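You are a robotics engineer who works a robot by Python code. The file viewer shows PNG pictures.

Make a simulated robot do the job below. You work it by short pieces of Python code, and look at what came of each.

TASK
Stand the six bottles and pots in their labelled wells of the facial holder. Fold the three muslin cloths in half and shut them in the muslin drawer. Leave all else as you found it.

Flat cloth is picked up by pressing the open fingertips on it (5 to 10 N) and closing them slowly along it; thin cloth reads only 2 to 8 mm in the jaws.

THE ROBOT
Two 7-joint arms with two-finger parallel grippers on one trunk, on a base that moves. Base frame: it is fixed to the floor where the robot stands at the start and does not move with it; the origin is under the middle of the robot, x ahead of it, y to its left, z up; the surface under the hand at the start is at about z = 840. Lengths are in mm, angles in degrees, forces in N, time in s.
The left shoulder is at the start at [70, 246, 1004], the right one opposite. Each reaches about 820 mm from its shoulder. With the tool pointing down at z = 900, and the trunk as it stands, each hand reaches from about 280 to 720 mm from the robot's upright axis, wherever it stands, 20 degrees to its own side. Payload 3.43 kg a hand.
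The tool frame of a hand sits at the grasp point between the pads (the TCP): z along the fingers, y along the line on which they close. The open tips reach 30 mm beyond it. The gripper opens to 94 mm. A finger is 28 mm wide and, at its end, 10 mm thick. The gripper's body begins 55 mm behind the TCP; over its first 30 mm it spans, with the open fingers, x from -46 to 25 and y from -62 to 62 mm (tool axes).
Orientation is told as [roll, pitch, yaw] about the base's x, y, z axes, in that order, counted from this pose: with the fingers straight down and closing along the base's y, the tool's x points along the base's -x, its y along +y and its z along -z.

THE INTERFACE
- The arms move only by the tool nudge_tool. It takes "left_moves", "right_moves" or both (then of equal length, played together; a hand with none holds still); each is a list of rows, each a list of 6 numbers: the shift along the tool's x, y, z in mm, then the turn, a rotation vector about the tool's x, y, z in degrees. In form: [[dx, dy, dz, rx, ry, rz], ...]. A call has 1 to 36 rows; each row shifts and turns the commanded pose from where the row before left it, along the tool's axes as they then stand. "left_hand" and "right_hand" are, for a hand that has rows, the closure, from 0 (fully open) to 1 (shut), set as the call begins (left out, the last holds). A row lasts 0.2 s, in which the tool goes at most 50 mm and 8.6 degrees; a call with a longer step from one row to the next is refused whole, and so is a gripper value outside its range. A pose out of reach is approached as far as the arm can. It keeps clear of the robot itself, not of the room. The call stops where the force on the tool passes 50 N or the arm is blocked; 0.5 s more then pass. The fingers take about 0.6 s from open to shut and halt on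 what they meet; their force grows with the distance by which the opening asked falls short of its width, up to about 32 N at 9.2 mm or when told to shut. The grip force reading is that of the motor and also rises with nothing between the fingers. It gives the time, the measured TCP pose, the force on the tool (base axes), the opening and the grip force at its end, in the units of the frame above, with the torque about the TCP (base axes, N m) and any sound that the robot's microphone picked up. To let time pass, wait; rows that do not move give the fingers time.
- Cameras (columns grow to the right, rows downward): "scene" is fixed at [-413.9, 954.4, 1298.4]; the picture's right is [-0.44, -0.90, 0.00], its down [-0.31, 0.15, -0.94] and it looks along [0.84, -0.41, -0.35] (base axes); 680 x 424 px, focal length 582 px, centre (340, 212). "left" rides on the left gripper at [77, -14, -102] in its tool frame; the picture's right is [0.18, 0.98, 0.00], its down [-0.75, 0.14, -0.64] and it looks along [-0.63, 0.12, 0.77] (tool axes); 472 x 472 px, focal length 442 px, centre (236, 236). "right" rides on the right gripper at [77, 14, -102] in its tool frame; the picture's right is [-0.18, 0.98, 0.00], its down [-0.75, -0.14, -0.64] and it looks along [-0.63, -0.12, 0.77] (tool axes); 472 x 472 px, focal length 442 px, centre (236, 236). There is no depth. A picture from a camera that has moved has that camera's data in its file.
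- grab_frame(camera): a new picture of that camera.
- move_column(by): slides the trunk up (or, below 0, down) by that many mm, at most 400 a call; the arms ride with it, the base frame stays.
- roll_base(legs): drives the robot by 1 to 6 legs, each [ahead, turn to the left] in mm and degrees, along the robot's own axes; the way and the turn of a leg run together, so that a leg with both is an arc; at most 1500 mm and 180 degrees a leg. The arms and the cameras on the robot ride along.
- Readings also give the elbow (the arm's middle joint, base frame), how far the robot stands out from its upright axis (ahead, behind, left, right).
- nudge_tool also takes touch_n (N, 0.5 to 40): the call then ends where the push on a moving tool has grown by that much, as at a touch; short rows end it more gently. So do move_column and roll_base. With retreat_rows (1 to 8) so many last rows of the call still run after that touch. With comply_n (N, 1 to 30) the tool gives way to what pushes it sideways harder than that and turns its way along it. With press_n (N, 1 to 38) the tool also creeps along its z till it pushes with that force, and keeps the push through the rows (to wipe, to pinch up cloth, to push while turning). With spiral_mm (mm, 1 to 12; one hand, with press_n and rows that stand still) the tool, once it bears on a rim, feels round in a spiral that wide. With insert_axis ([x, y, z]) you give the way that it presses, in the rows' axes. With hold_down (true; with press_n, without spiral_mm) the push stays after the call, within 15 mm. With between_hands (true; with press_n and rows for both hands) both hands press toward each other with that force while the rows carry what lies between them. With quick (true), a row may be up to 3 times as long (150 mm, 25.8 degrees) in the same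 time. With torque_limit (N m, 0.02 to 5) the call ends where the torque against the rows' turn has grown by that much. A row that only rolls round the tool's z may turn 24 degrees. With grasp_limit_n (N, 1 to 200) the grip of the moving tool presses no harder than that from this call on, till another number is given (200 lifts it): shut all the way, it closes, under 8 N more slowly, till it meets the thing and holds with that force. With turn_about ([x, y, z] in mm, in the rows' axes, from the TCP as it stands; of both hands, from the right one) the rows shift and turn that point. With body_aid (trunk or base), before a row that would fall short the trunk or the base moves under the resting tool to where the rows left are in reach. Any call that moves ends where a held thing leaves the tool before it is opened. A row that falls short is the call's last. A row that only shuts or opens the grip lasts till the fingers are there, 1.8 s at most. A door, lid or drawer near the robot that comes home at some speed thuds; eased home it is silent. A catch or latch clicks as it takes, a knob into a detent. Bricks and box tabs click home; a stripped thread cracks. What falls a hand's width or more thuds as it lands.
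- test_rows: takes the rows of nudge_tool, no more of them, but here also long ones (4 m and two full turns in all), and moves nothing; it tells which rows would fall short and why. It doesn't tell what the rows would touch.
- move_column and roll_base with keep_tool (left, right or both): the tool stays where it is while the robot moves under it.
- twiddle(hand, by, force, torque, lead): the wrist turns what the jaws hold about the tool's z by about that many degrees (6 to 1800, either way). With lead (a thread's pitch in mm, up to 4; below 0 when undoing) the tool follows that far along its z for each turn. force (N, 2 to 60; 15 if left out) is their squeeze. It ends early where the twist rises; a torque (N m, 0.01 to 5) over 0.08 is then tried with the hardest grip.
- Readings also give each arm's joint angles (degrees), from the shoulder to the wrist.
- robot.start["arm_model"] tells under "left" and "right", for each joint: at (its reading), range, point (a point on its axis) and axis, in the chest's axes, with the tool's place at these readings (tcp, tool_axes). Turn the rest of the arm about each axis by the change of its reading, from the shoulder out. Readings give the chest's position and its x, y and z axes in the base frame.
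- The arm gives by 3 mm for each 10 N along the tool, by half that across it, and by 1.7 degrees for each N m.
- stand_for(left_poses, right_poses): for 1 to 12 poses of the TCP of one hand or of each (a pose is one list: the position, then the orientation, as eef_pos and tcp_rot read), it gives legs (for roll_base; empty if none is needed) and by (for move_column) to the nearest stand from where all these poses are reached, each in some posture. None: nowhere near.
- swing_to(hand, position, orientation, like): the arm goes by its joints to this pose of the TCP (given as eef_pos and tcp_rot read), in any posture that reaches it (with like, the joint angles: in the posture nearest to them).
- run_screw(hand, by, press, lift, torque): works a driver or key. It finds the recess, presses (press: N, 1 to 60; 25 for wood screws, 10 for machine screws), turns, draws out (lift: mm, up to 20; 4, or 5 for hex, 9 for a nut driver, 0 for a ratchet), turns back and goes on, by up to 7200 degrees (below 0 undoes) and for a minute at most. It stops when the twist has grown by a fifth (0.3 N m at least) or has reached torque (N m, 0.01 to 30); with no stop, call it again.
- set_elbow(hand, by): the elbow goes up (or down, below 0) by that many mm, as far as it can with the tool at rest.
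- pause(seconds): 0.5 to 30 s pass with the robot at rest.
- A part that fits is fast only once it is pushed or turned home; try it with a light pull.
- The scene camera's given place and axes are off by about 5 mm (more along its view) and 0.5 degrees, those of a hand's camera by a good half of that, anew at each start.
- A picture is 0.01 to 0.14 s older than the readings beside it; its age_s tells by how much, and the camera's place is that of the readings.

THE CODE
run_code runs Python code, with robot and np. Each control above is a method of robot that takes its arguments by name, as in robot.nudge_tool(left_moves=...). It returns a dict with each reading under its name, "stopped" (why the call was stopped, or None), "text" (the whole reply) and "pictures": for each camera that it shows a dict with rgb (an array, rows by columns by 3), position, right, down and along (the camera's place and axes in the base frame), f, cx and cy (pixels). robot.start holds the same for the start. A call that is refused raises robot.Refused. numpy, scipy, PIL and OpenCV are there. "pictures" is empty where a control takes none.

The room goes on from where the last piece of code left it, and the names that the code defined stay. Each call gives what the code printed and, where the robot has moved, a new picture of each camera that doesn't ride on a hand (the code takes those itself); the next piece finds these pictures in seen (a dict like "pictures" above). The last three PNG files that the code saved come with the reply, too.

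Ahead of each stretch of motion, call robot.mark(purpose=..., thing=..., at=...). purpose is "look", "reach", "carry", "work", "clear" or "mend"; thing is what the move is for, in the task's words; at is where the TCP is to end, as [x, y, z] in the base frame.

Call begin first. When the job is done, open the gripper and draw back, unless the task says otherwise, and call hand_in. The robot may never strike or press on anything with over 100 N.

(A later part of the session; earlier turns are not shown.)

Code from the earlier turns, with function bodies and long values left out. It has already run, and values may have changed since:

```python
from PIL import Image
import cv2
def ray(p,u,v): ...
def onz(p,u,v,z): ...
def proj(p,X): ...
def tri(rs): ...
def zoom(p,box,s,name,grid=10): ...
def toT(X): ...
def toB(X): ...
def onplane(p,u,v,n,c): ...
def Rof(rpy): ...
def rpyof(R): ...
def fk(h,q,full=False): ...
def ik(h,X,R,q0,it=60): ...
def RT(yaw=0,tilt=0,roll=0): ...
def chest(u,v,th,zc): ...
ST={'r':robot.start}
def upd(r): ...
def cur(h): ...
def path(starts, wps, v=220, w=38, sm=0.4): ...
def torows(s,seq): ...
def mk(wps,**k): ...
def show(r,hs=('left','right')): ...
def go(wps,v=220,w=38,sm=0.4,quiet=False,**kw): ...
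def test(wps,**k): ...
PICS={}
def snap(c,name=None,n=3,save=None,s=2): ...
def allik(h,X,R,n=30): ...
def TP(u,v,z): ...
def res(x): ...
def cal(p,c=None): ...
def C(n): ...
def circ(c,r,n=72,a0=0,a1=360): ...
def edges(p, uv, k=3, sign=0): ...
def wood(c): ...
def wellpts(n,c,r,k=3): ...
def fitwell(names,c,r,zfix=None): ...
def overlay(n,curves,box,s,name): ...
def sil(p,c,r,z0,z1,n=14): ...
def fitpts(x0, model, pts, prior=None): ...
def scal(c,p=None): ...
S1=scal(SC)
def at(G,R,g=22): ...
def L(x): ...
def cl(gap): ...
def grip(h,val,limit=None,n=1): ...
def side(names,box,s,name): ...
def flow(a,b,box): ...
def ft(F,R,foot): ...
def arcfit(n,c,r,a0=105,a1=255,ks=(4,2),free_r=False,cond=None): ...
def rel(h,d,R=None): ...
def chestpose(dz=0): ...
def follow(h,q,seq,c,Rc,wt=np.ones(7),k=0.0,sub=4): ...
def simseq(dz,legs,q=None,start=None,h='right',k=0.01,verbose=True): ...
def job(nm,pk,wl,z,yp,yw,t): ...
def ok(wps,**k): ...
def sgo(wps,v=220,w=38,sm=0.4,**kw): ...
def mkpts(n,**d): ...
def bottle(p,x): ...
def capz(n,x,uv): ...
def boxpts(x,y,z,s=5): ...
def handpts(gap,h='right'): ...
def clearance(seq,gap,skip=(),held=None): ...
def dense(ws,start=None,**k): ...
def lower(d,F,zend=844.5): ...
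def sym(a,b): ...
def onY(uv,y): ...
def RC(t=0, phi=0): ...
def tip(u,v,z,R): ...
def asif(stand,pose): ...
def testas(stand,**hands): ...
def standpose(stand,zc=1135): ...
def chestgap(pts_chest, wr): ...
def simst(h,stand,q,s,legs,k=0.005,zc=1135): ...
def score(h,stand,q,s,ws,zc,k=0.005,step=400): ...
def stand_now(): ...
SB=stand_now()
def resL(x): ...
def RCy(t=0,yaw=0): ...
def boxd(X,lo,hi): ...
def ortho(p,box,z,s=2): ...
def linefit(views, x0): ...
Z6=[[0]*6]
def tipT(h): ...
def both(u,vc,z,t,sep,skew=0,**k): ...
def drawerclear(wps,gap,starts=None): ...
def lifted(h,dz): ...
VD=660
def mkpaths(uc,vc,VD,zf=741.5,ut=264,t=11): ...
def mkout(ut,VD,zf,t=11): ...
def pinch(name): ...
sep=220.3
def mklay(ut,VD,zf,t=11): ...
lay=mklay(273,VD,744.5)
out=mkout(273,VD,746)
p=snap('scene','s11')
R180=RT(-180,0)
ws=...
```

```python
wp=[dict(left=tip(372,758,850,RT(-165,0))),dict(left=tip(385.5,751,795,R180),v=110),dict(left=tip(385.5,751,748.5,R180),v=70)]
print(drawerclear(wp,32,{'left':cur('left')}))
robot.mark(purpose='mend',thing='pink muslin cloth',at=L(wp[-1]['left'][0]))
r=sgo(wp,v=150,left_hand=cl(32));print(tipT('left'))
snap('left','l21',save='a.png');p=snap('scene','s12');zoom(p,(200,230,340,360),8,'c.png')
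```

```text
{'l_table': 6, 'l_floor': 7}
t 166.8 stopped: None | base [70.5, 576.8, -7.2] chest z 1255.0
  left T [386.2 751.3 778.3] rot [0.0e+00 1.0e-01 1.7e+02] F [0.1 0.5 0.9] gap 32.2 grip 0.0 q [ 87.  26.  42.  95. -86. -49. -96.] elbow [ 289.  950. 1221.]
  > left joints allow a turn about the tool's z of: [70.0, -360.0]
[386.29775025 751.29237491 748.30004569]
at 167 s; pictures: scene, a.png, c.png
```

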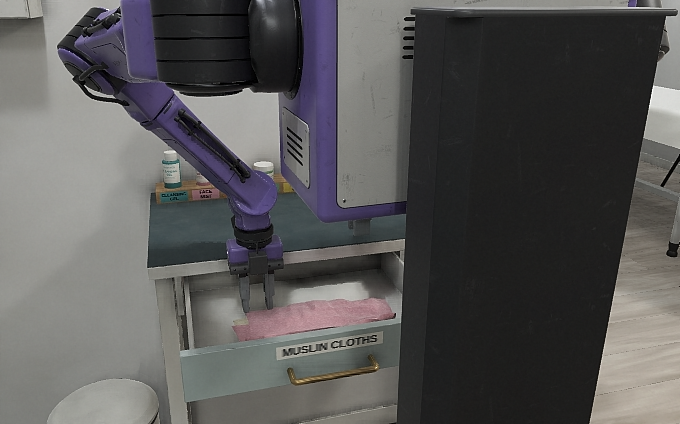

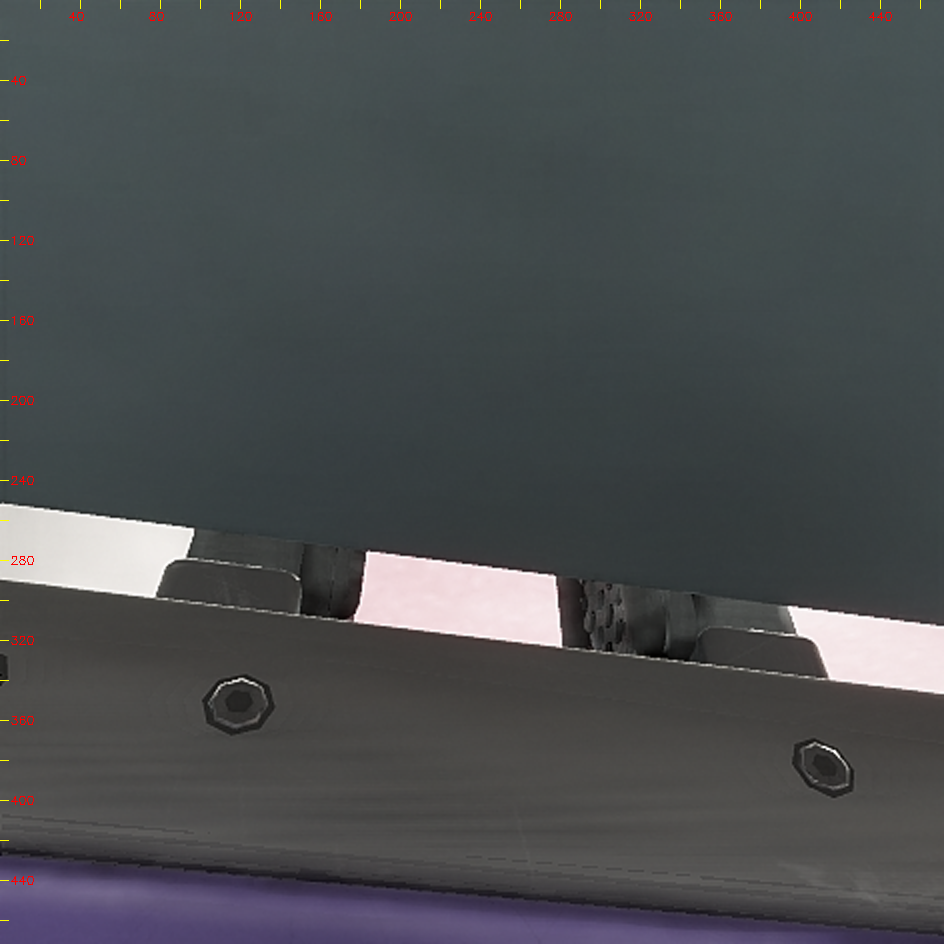

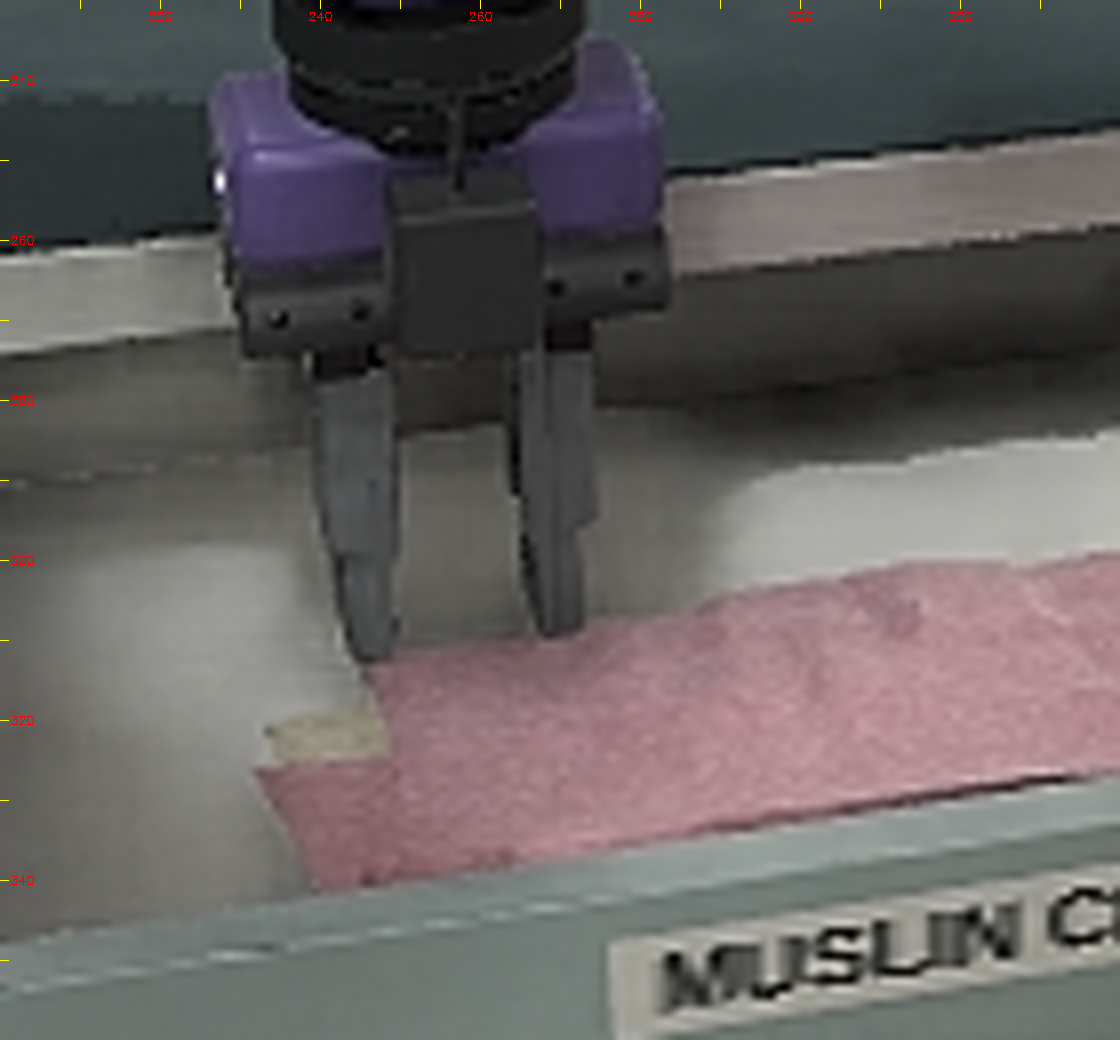

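```python
row=torows(cur('left'),[rel('left',[-1.3,-2,-2])])
r=upd(robot.nudge_tool(left_moves=row+Z6*4,press_n=8));show(r,['left']);print(tipT('left'))
assert r['left_force'][2]>4 and tipT('left')[2]<746
r=upd(robot.nudge_tool(left_moves=Z6*5,press_n=8,left_hand=1.0,grasp_limit_n=22));show(r,['left'])
p=snap('scene','s13');zoom(p,(200,260,410,360),7,'c.png');snap('right','r50')
Image.fromarray(np.hstack([ortho(C('r49'),(200,420,460,620),746,3),ortho(C('r50'),(200,420,460,620),746,3)])).save('b.png')
```

```text
t 168.0 stopped: None | base [70.5, 576.8, -7.2] chest z 1255.2
  left T [385.2 749.3 771.5] rot [2.000e-01 1.000e-01 1.699e+02] F [0.1 2.5 9.2] gap 31.7 grip 0.1 q [ 86.  25.  42.  94. -87. -48. -96.] elbow [ 290.  946. 1216.]
  > left joints allow a turn about the tool's z of: [70.0, -360.0]
[385.23475355 749.17012118 741.50022846]
t 170.2 stopped: None | base [70.5, 576.8, -7.2] chest z 1255.1
  left T [385.1 748.2 771.5] rot [ 3.000e-01 -1.000e-01  1.697e+02] F [-0.5  0.6  8.2] gap 1.9 grip 19.5 q [ 86.  25.  42.  94. -86. -48. -96.] elbow [ 290.  945. 1216.]
  > left joints allow a turn about the tool's z of: [70.0, -360.0]
at 170 s; pictures: scene, c.png, b.png
```

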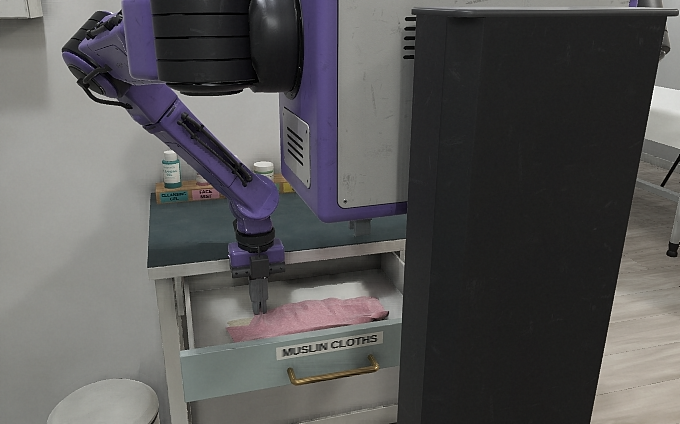

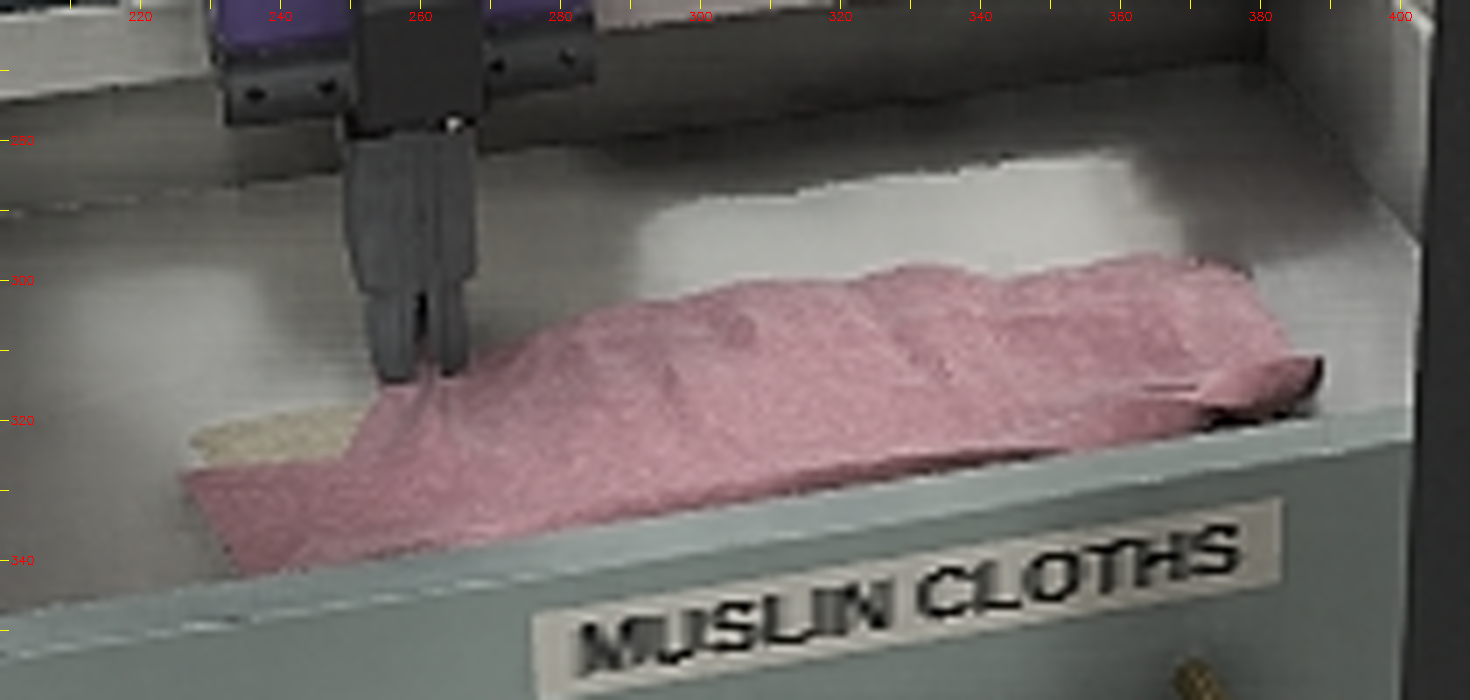

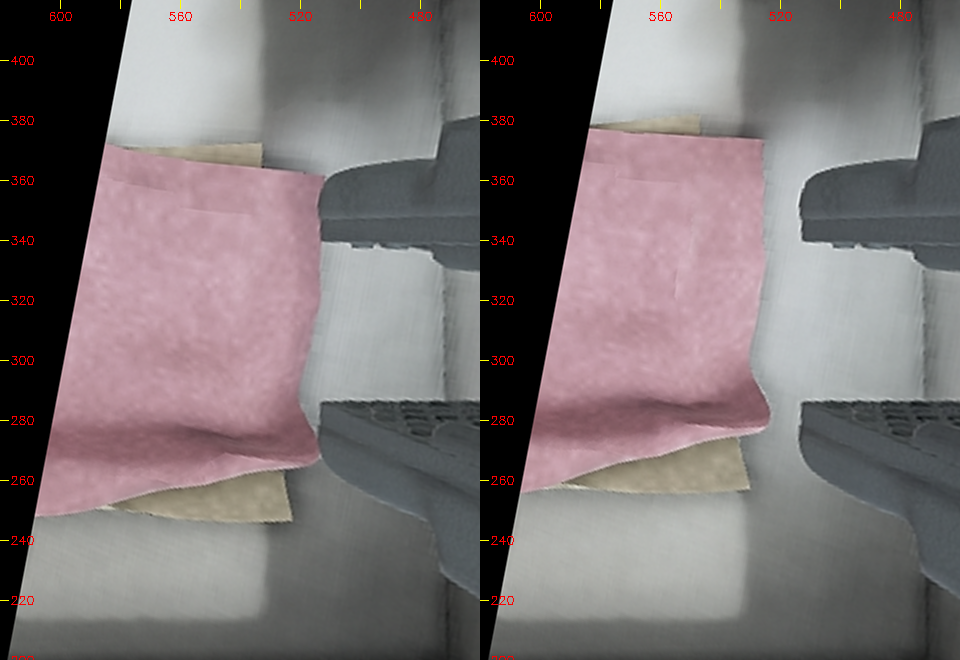

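```python
wp=[dict(right=tip(347,525,800,RC())),dict(right=tip(348,523,748.5,RC()),v=70)]
print(drawerclear(wp,28,{'right':cur('right')}))
robot.mark(purpose='mend',thing='pink muslin cloth',at=L(wp[-1]['right'][0]))
r=sgo(wp,v=150,right_hand=cl(28));print(tipT('right'))
snap('right','r51',save='a.png');Image.fromarray(ortho(C('r51'),(260,420,470,610),743,5)).save('b.png')
```

```text
{'r_table': 7, 'r_rw': 28, 'r_floor': 7}
t 172.7 stopped: None | base [70.5, 576.8, -7.2] chest z 1255.4
  right T [347.5 522.6 778. ] rot [  -0.2    0.3 -100.1] F [0.4 0.5 0.5] gap 28.1 grip 0.0 q [ 48.  32.  88.  98.  25.  87. -39.] elbow [ 251.  221. 1081.]
  > right joints allow a turn about the tool's z of: [260.0, -170.0]
[347.41469326 522.72663696 748.000594  ]
at 173 s; pictures: scene, a.png, b.png
```

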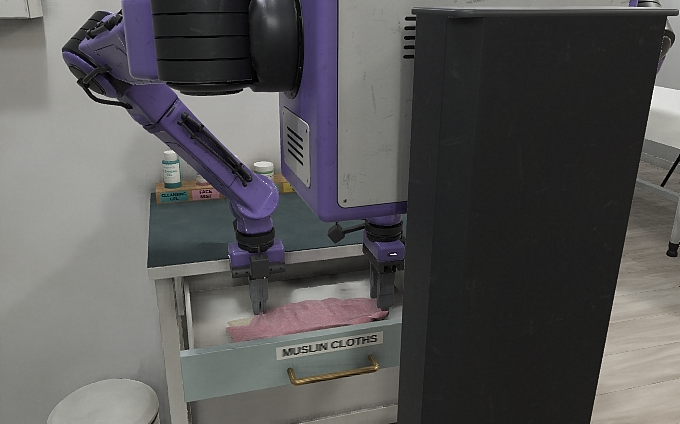

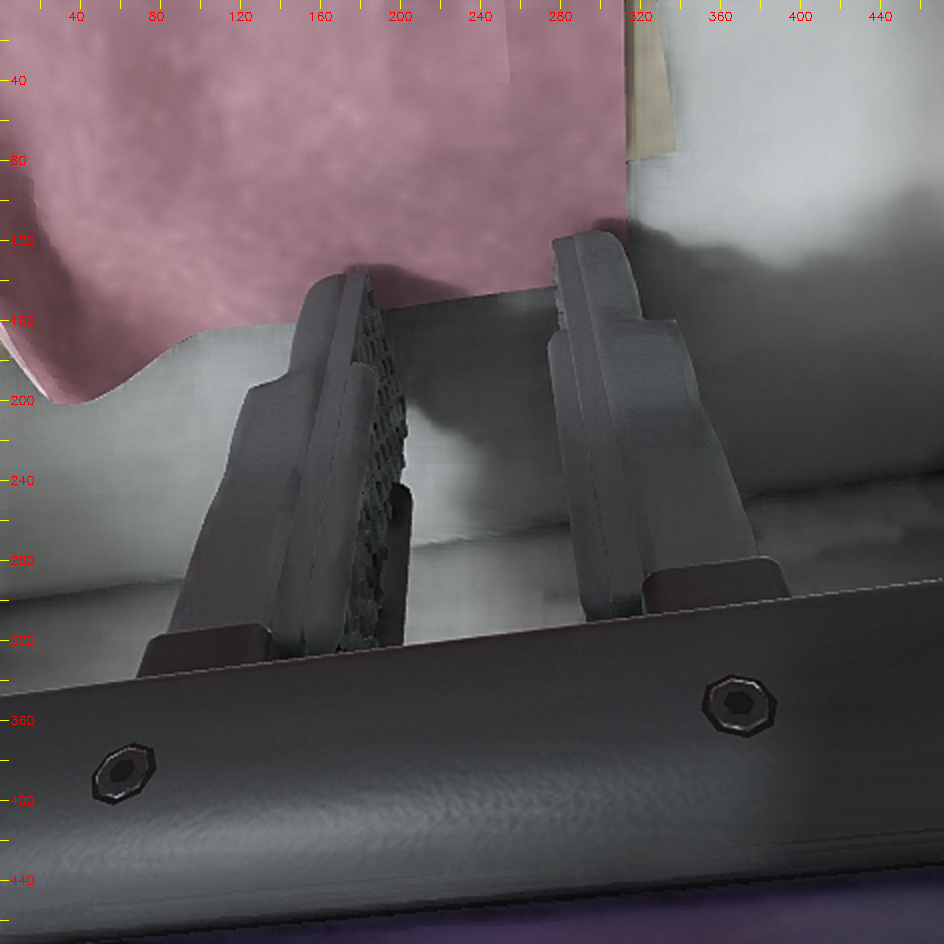

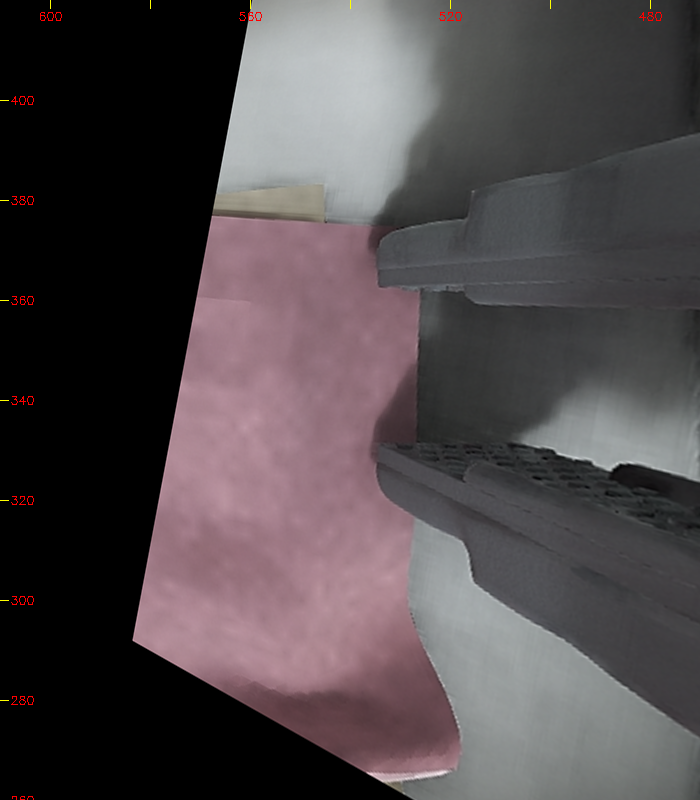

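```python
row=torows(cur('right'),[rel('right',[0,1.6,-2])])
r=upd(robot.nudge_tool(right_moves=row+Z6*4,press_n=8));show(r,['right']);print(tipT('right'))
assert r['right_force'][2]>4 and tipT('right')[2]<746
r=upd(robot.nudge_tool(right_moves=Z6*5,press_n=8,right_hand=1.0,grasp_limit_n=22));show(r)
p=snap('scene','s14');zoom(p,(200,260,410,360),7,'c.png');snap('right','r52',save='a.png')
```

```text
t 173.9 stopped: None | base [70.5, 576.8, -7.2] chest z 1255.6
  right T [347.8 524.3 771. ] rot [  -0.3    0.2 -100.1] F [ 0.8 -2.  10.2] gap 28.1 grip 0.1 q [ 48.  31.  88.  97.  25.  86. -39.] elbow [ 251.  226. 1078.]
  > right joints allow a turn about the tool's z of: [260.0, -170.0]
[347.6551988  524.45311267 741.000594  ]
t 176.1 stopped: None | base [70.5, 576.8, -7.2] chest z 1255.5
  left T [385.  748.2 771.5] rot [  0.3   0.  169.7] F [-0.1  0.4  7.9] gap 1.9 grip 19.7 q [ 86.  25.  42.  94. -86. -48. -96.] elbow [ 290.  945. 1216.]
  right T [347.9 524.9 770.8] rot [  -0.1    0.3 -100. ] F [0.3 0.6 7.7] gap 0.0 grip 24.8 q [ 48.  31.  88.  97.  25.  86. -39.] elbow [ 252.  225. 1078.]
  > right joints allow a turn about the tool's z of: [260.0, -170.0]
at 176 s; pictures: scene, c.png, a.png
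```

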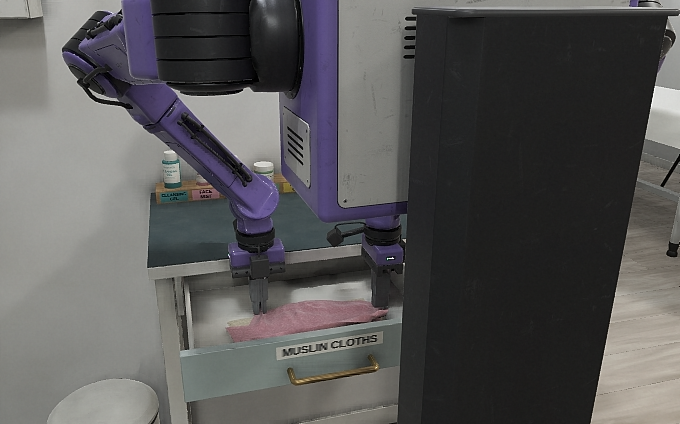

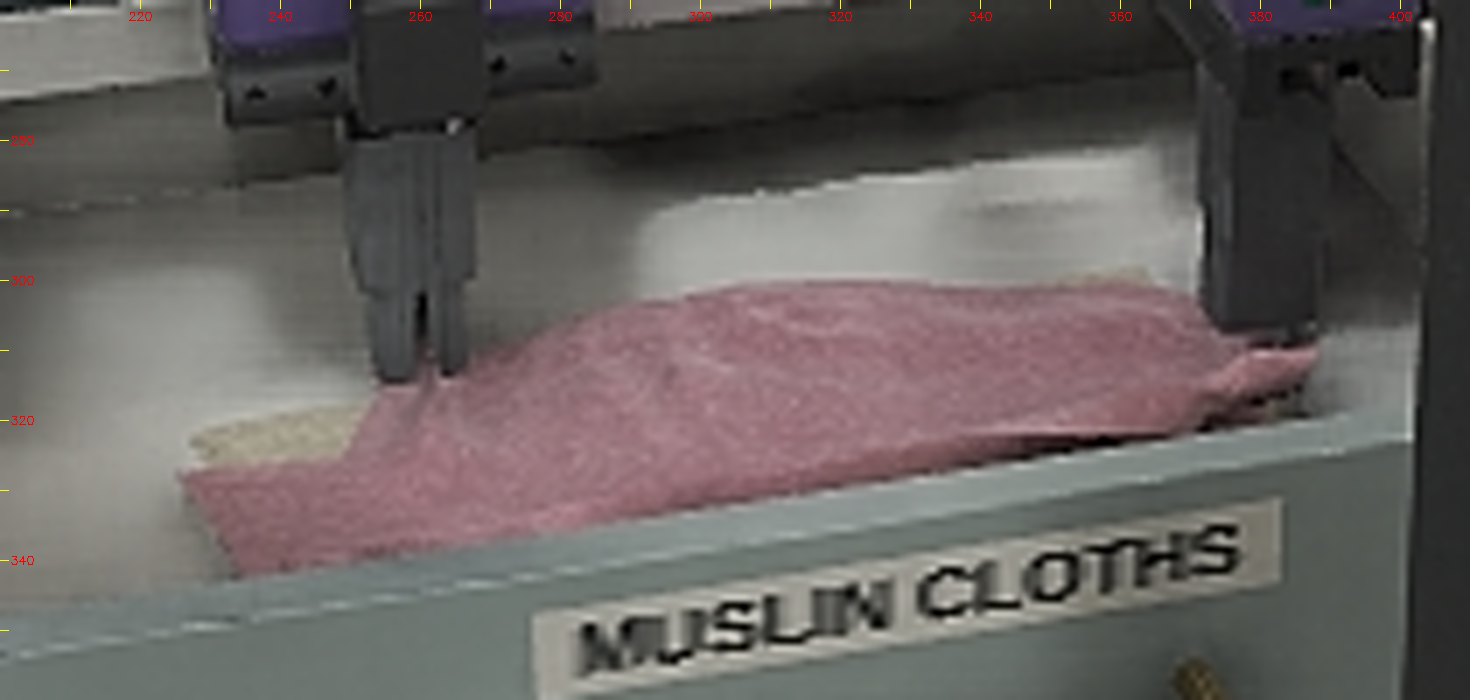

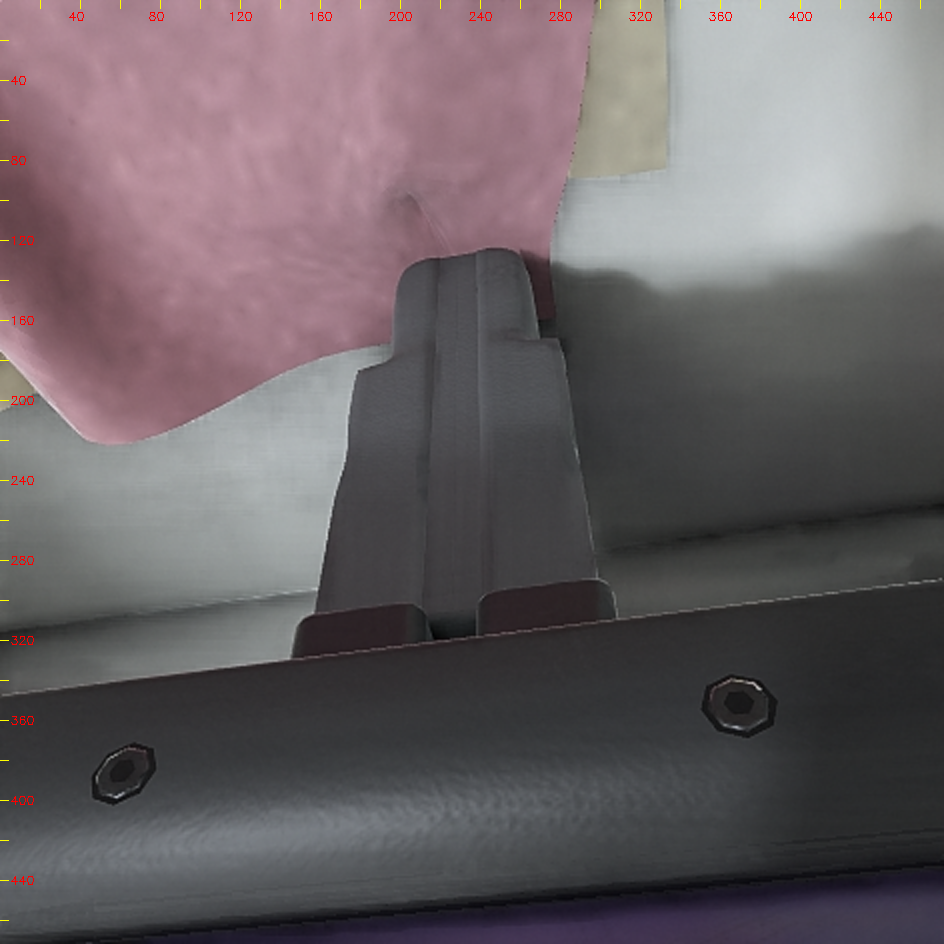

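```python
r=sgo([dict(right=rel('right',[0,0,17]),v=60)],sm=0.2);print(tipT('right'))
snap('right','r53',save='a.png');Image.fromarray(ortho(C('r53'),(260,420,470,610),743,5)).save('b.png')
```

```text
t 177.2 stopped: None | base [70.5, 576.8, -7.2] chest z 1255.4
  right T [347.6 524.3 784.7] rot [  -0.2    0.1 -100. ] F [-0.3  0.6  0.3] gap 0.0 grip 24.8 q [ 50.  32.  88.  99.  26.  88. -39.] elbow [ 255.  221. 1085.]
  > right joints allow a turn about the tool's z of: [260.0, -170.0]
[347.51055178 524.3655219  754.70022846]
at 177 s; pictures: scene, a.png, b.png
```

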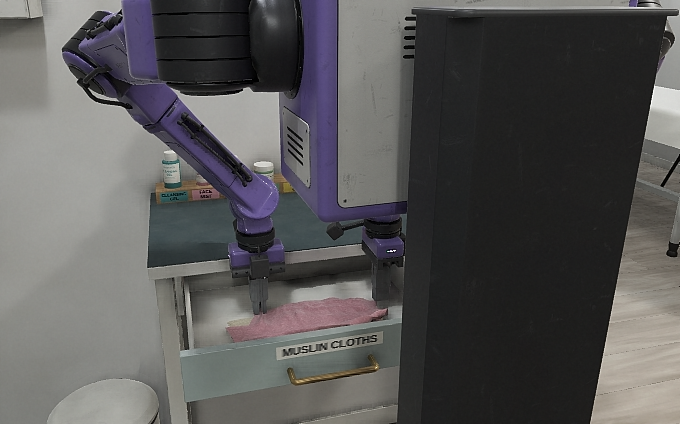

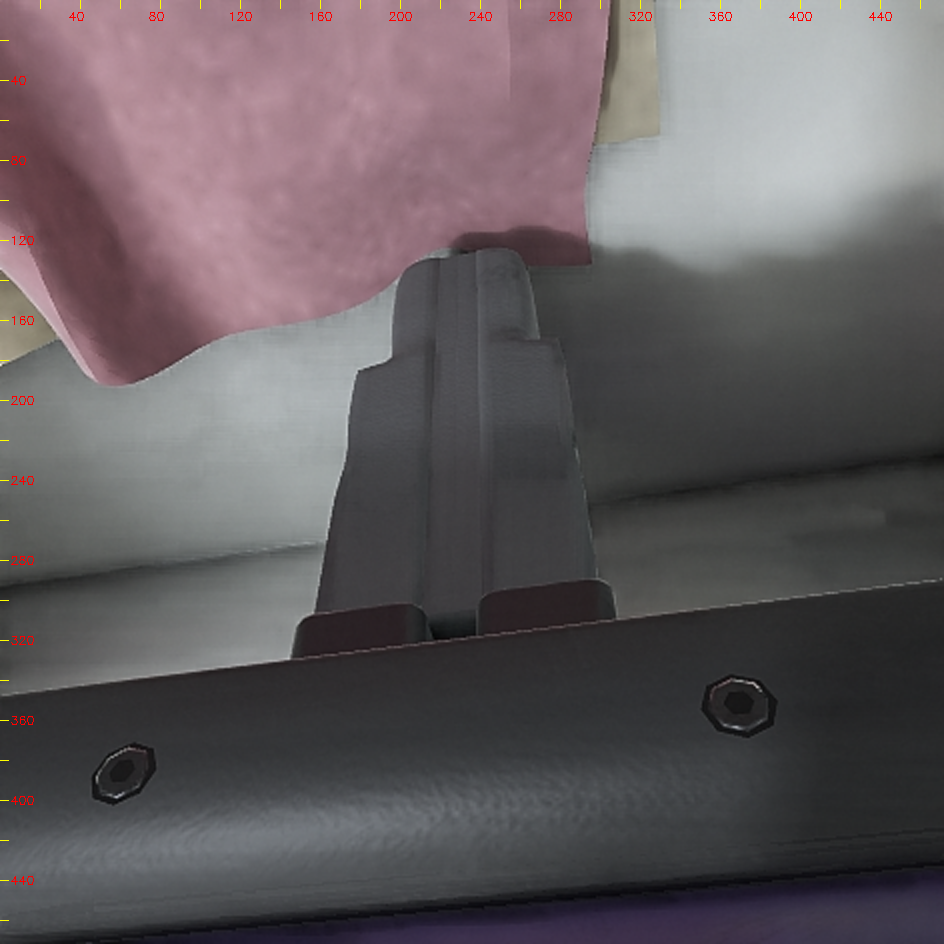

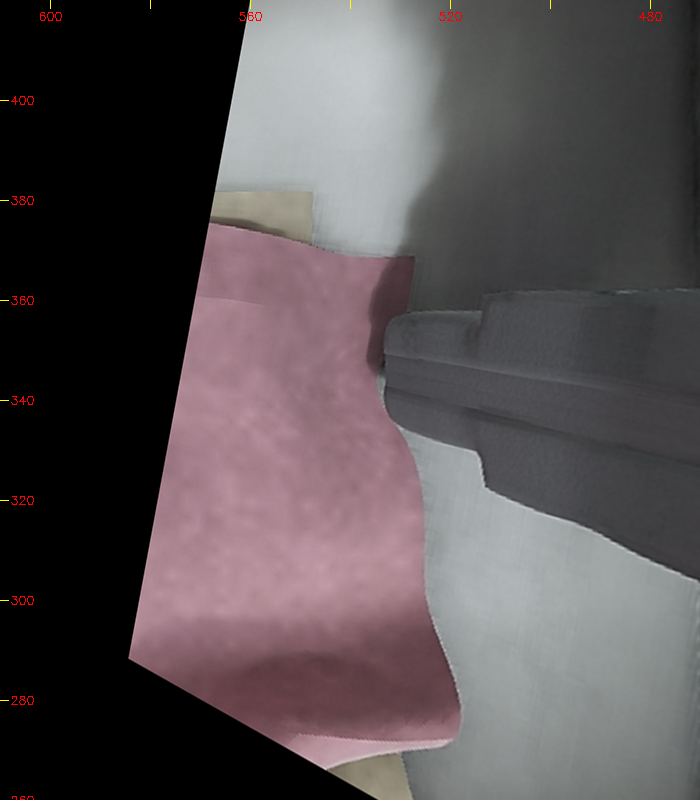

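```python
import inspect
pl=snap('left','m1l',save='a.png');pr=snap('right','m1r',save='b.png')
ps=snap('scene','m1s');ps2=dict(S1);ps2['rgb']=ps['rgb']
Image.fromarray(ortho(ps2,(170,450,460,880),746,2.5)).save('c.png')
print(tipT('left'),tipT('right'))
```

```text
[385.00932195 748.08086972 741.50045692] [347.51055178 524.3655219  754.70022846]
at 177 s; pictures: a.png, b.png, c.png
```

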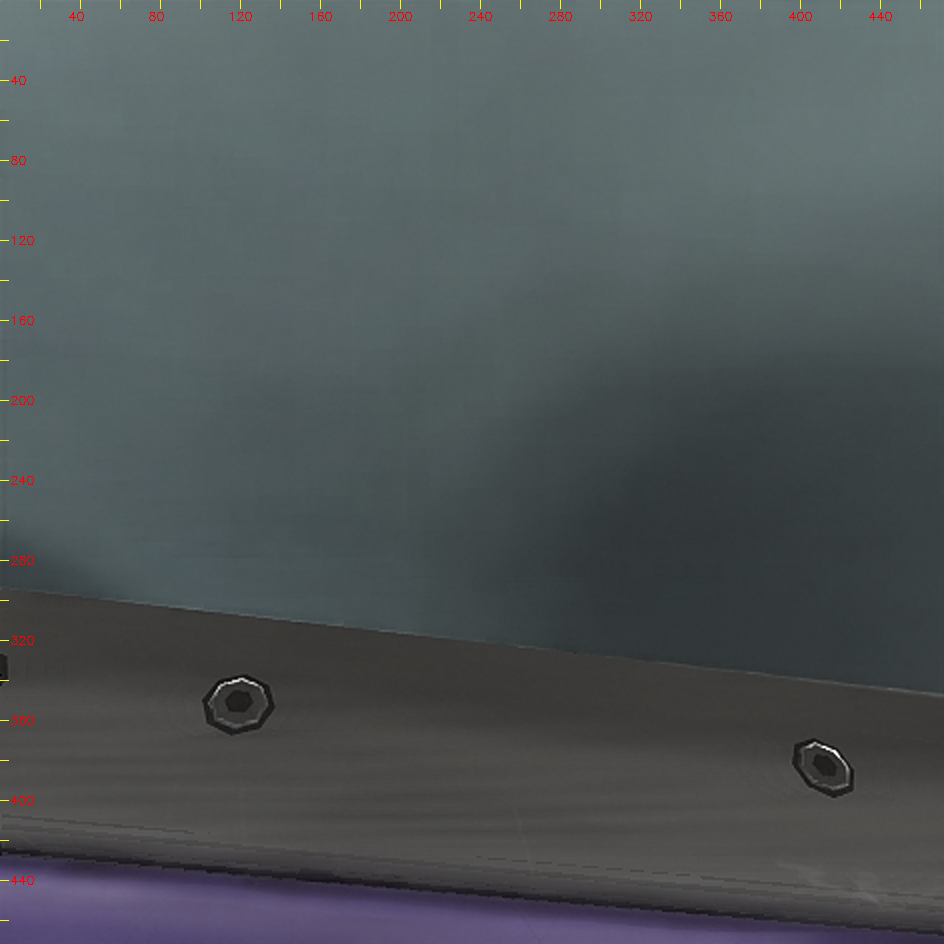

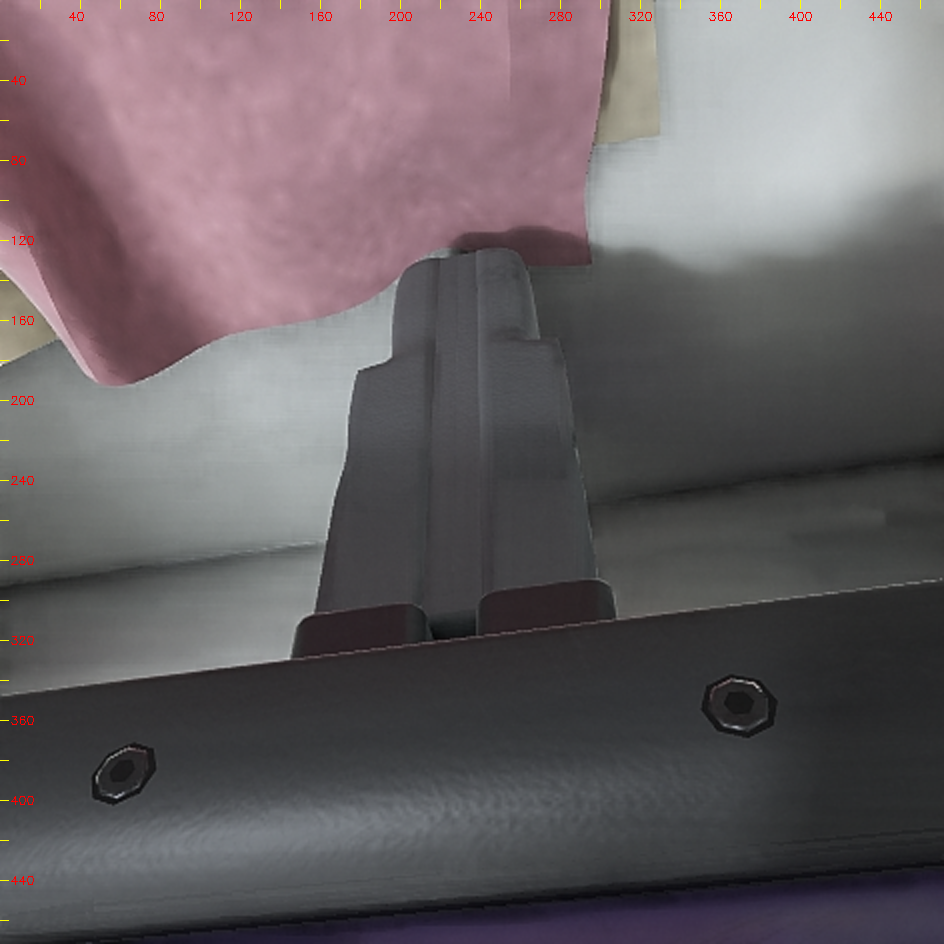

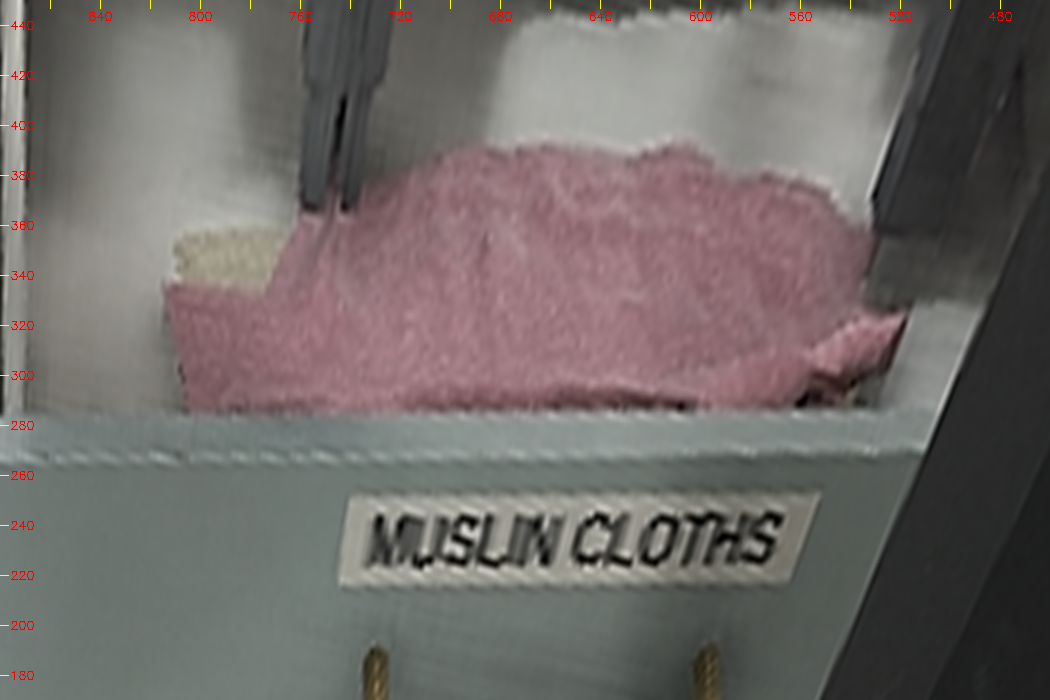

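```python
Image.fromarray(ortho(pr,(240,420,470,620),743,5)).save('a.png')
zoom(ps,(0,0,680,424),2,'b.png',20)
print(list(PICS.keys()))
print(ST['r']['text'])
```

```text
['l1', 'r1', 's1', 'l2', 'r2', 's2', 'r3', 'r4', 'l0', 'r0', 'r5', 'r6', 'r7', 'r8', 'r9', 'r10', 'r11', 'r12', 'r13', 'r14', 'r15', 'r16', 'r17', 'r18', 'r19', 'r20', 'r21', 'r22', 'r23', 'r24', 'r25', 'r26', 'r27', 'r28', 'r29', 'r30', 'r31', 'r32', 'r33', 'r34', 'r35', 'r36', 'l3', 'l4', 'l5', 'l6', 'l7', 's3', 'l8', 'r37', 's4', 'l9', 'r38', 'l10', 'r39', 's5', 'l11', 'r40', 's6', 'l12', 'r41', 's7', 'l13', 'r42', 'l14', 'r43', 's8', 'l15', 'r44', 'l16', 'r45', 'l17', 'r46', 'l18', 'r47', 's9', 'l19', 'r48', 's10', 'l20', 'r49', 's11', 'l21', 's12', 's13', 'r50', 'r51', 's14', 'r52', 'r53', 'm1l', 'm1r', 'm1s']
time_s: 177.2
left_eef_pos: [510.2, 669.2, 771.5]
left_tcp_rot: [0.3, -0.1, 169.7]
left_force: [-0.3, 0.2, 7.6]
left_moment: [-0.04, 0.18, 0.03]
left_finger_gap: 1.9
left_grasp_force: 19.0
left_joint angles: [86.3, 24.7, 42.1, 93.5, -86.3, -47.6, -96.4]
left_elbow: [451.0, 880.0, 1216.0]
right_eef_pos: [434.1, 455.3, 784.7]
right_tcp_rot: [-0.2, 0.1, -100.0]
right_force: [-0.2, 0.6, 0.3]
right_moment: [-0.09, -0.01, 0.03]
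right_finger_gap: 0.0
right_grasp_force: 24.8
right_joint angles: [49.6, 31.6, 87.7, 99.3, 25.5, 88.1, -39.0]
right_elbow: [290.0, 173.0, 1085.0]
right joints allow a turn about the tool's z of: [260.0, -170.0]
trunk travel left (down, up): [-836.0, 4.0]
robot x, y, heading: [70.5, 576.8, -7.2]
stands out: [530.0, 270.0, 430.0, 440.0]
chest position: [69.5, 576.5, 1255.4]
chest axes: [[0.992, -0.1264, 0.0006], [0.1264, 0.992, 0.0003], [-0.0006, -0.0002, 1.0]]
at 177 s; pictures: a.png, b.png
```

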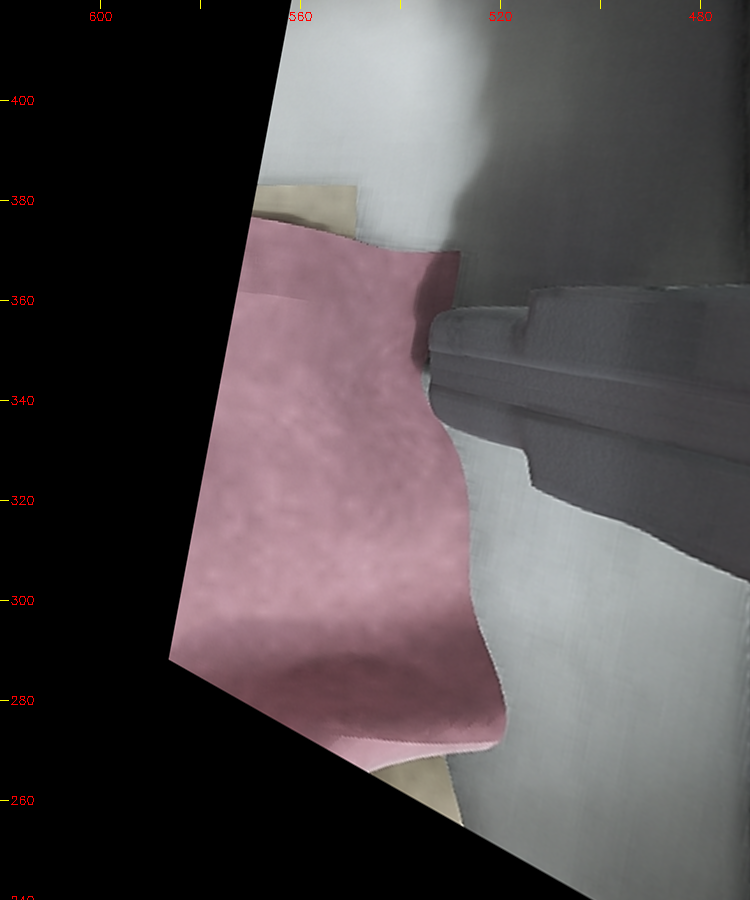

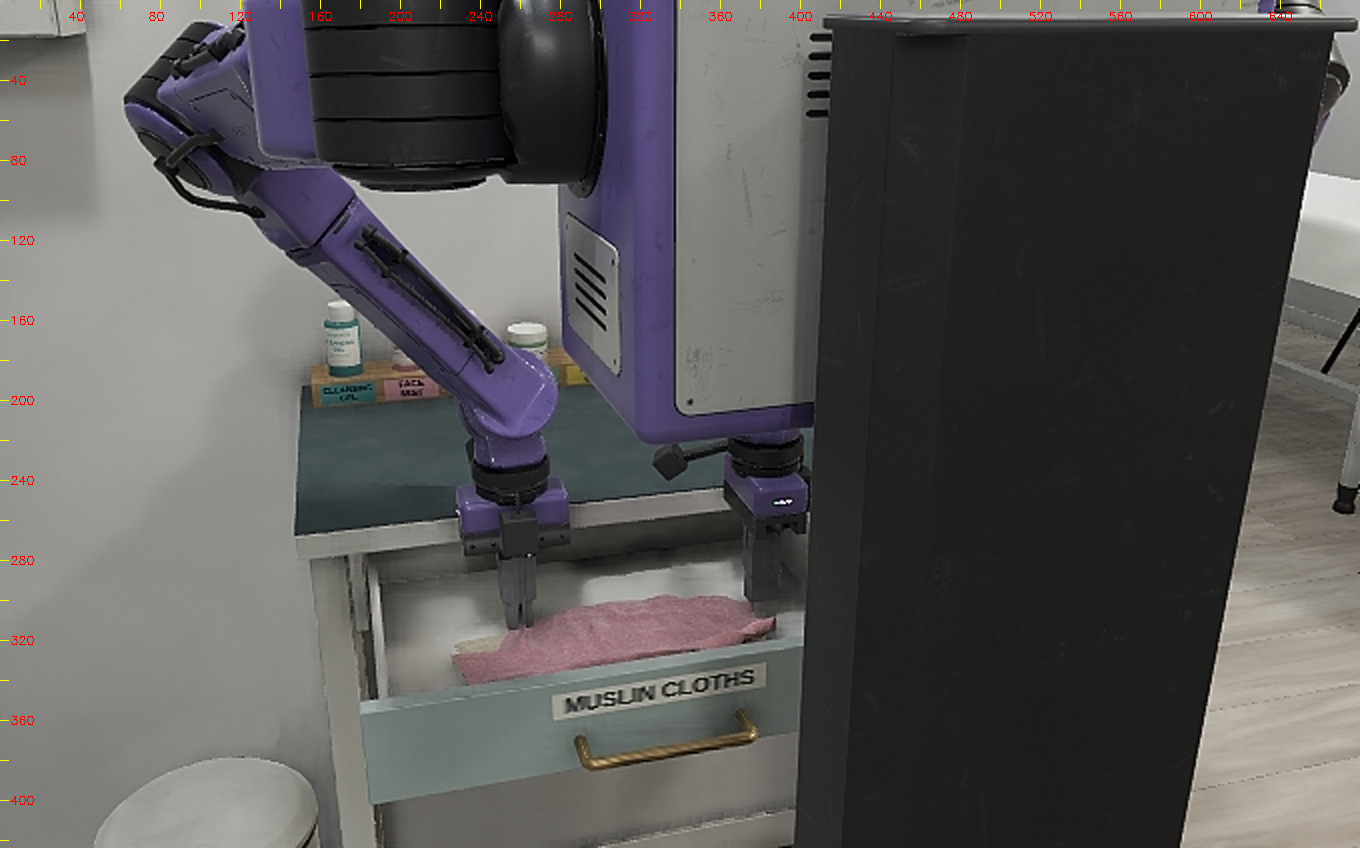

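```python
box=(190,440,470,870)
ims=[]
for n in ['l18','r47','l19','r48','l20','r49','l21','r50','r51','r52']:
    p=PICS[n];print(n,np.round(toT(p['tool'][0]+30*p['tool'][1][:,2])),p['gap'])
    im=ortho(p,box,746,1.3);cv2.putText(im,n,(250,40),0,0.8,(0,255,0),2);ims.append(im)
Image.fromarray(np.vstack([np.hstack(ims[0:2]),np.hstack(ims[2:4]),np.hstack(ims[4:6])])).save('a.png')
Image.fromarray(np.vstack([np.hstack(ims[6:8]),np.hstack(ims[8:10])])).save('b.png')
```

```text
l18 [390. 771. 896.] 2.2
r47 [390. 549. 896.] 2.2
l19 [272. 770. 753.] 2.2
r48 [274. 550. 753.] 2.2
l20 [330. 800. 905.] 22.1
r49 [329. 575. 905.] 22.1
l21 [386. 751. 748.] 32.2
r50 [329. 575. 905.] 22.1
r51 [347. 523. 748.] 28.1
r52 [348. 525. 741.] 0.0
at 177 s; pictures: a.png, b.png
```

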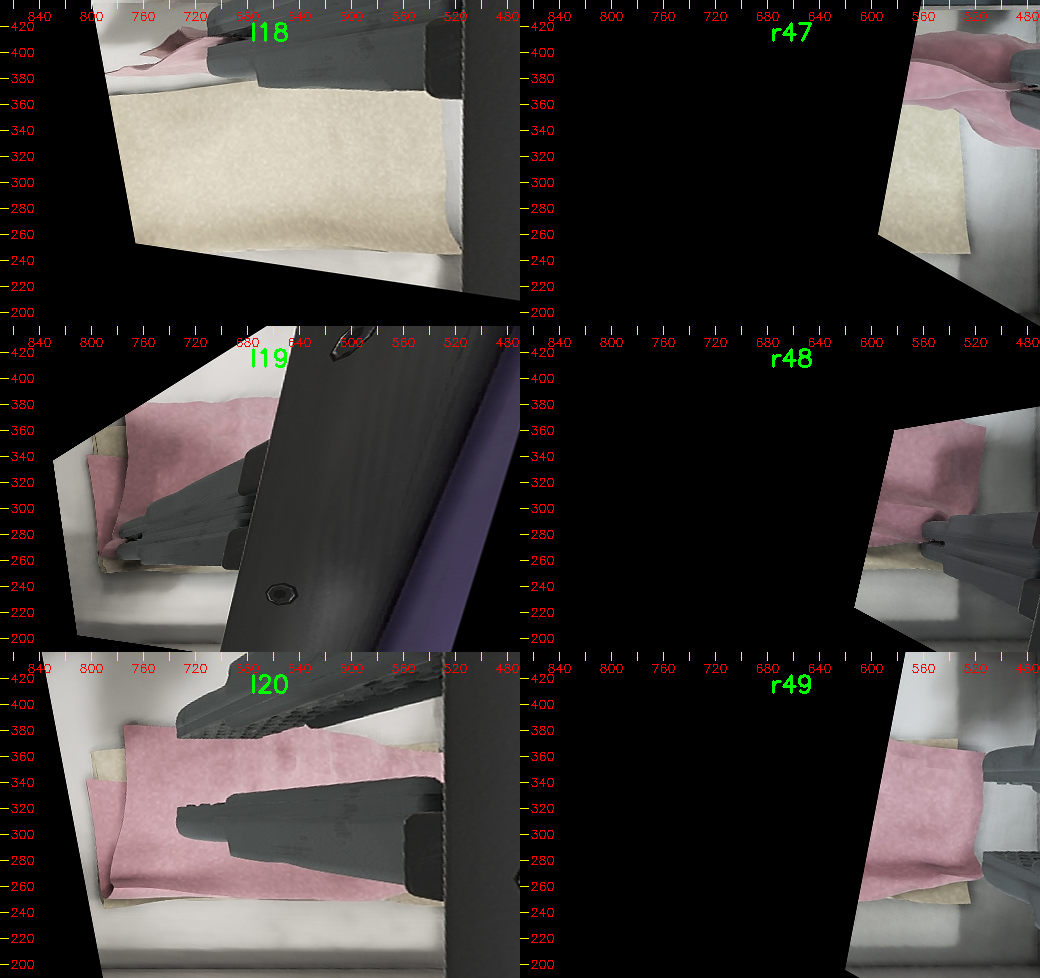

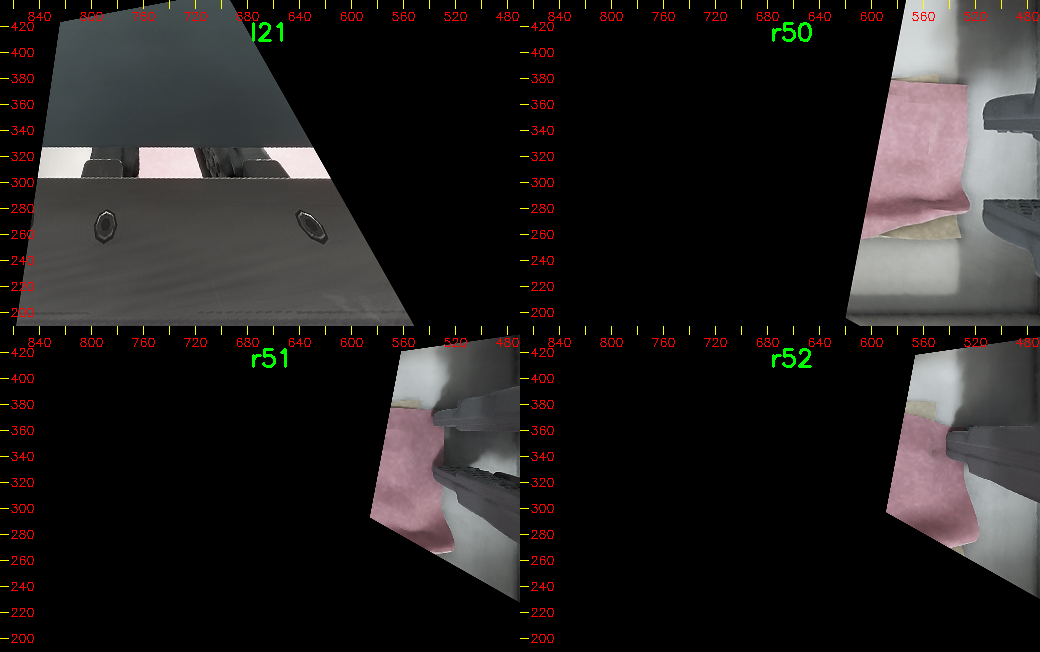

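```python
Image.fromarray(np.hstack([cv2.resize(PICS[n]['rgb'][0:260,0:472],None,fx=1.6,fy=1.6,interpolation=cv2.INTER_CUBIC) for n in ['r51','r52']])).save('a.png')
def enh(im,lo=60,hi=200):
    return np.clip((im.astype(float)-lo)/(hi-lo)*255,0,255).astype(np.uint8)
Image.fromarray(enh(ortho(PICS['r50'],(240,400,500,620),745,6))).save('b.png')
Image.fromarray(enh(ortho(PICS['r49'],(240,400,490,610),745,6))).save('c.png')
```

```text
at 177 s; pictures: a.png, b.png, c.png
```

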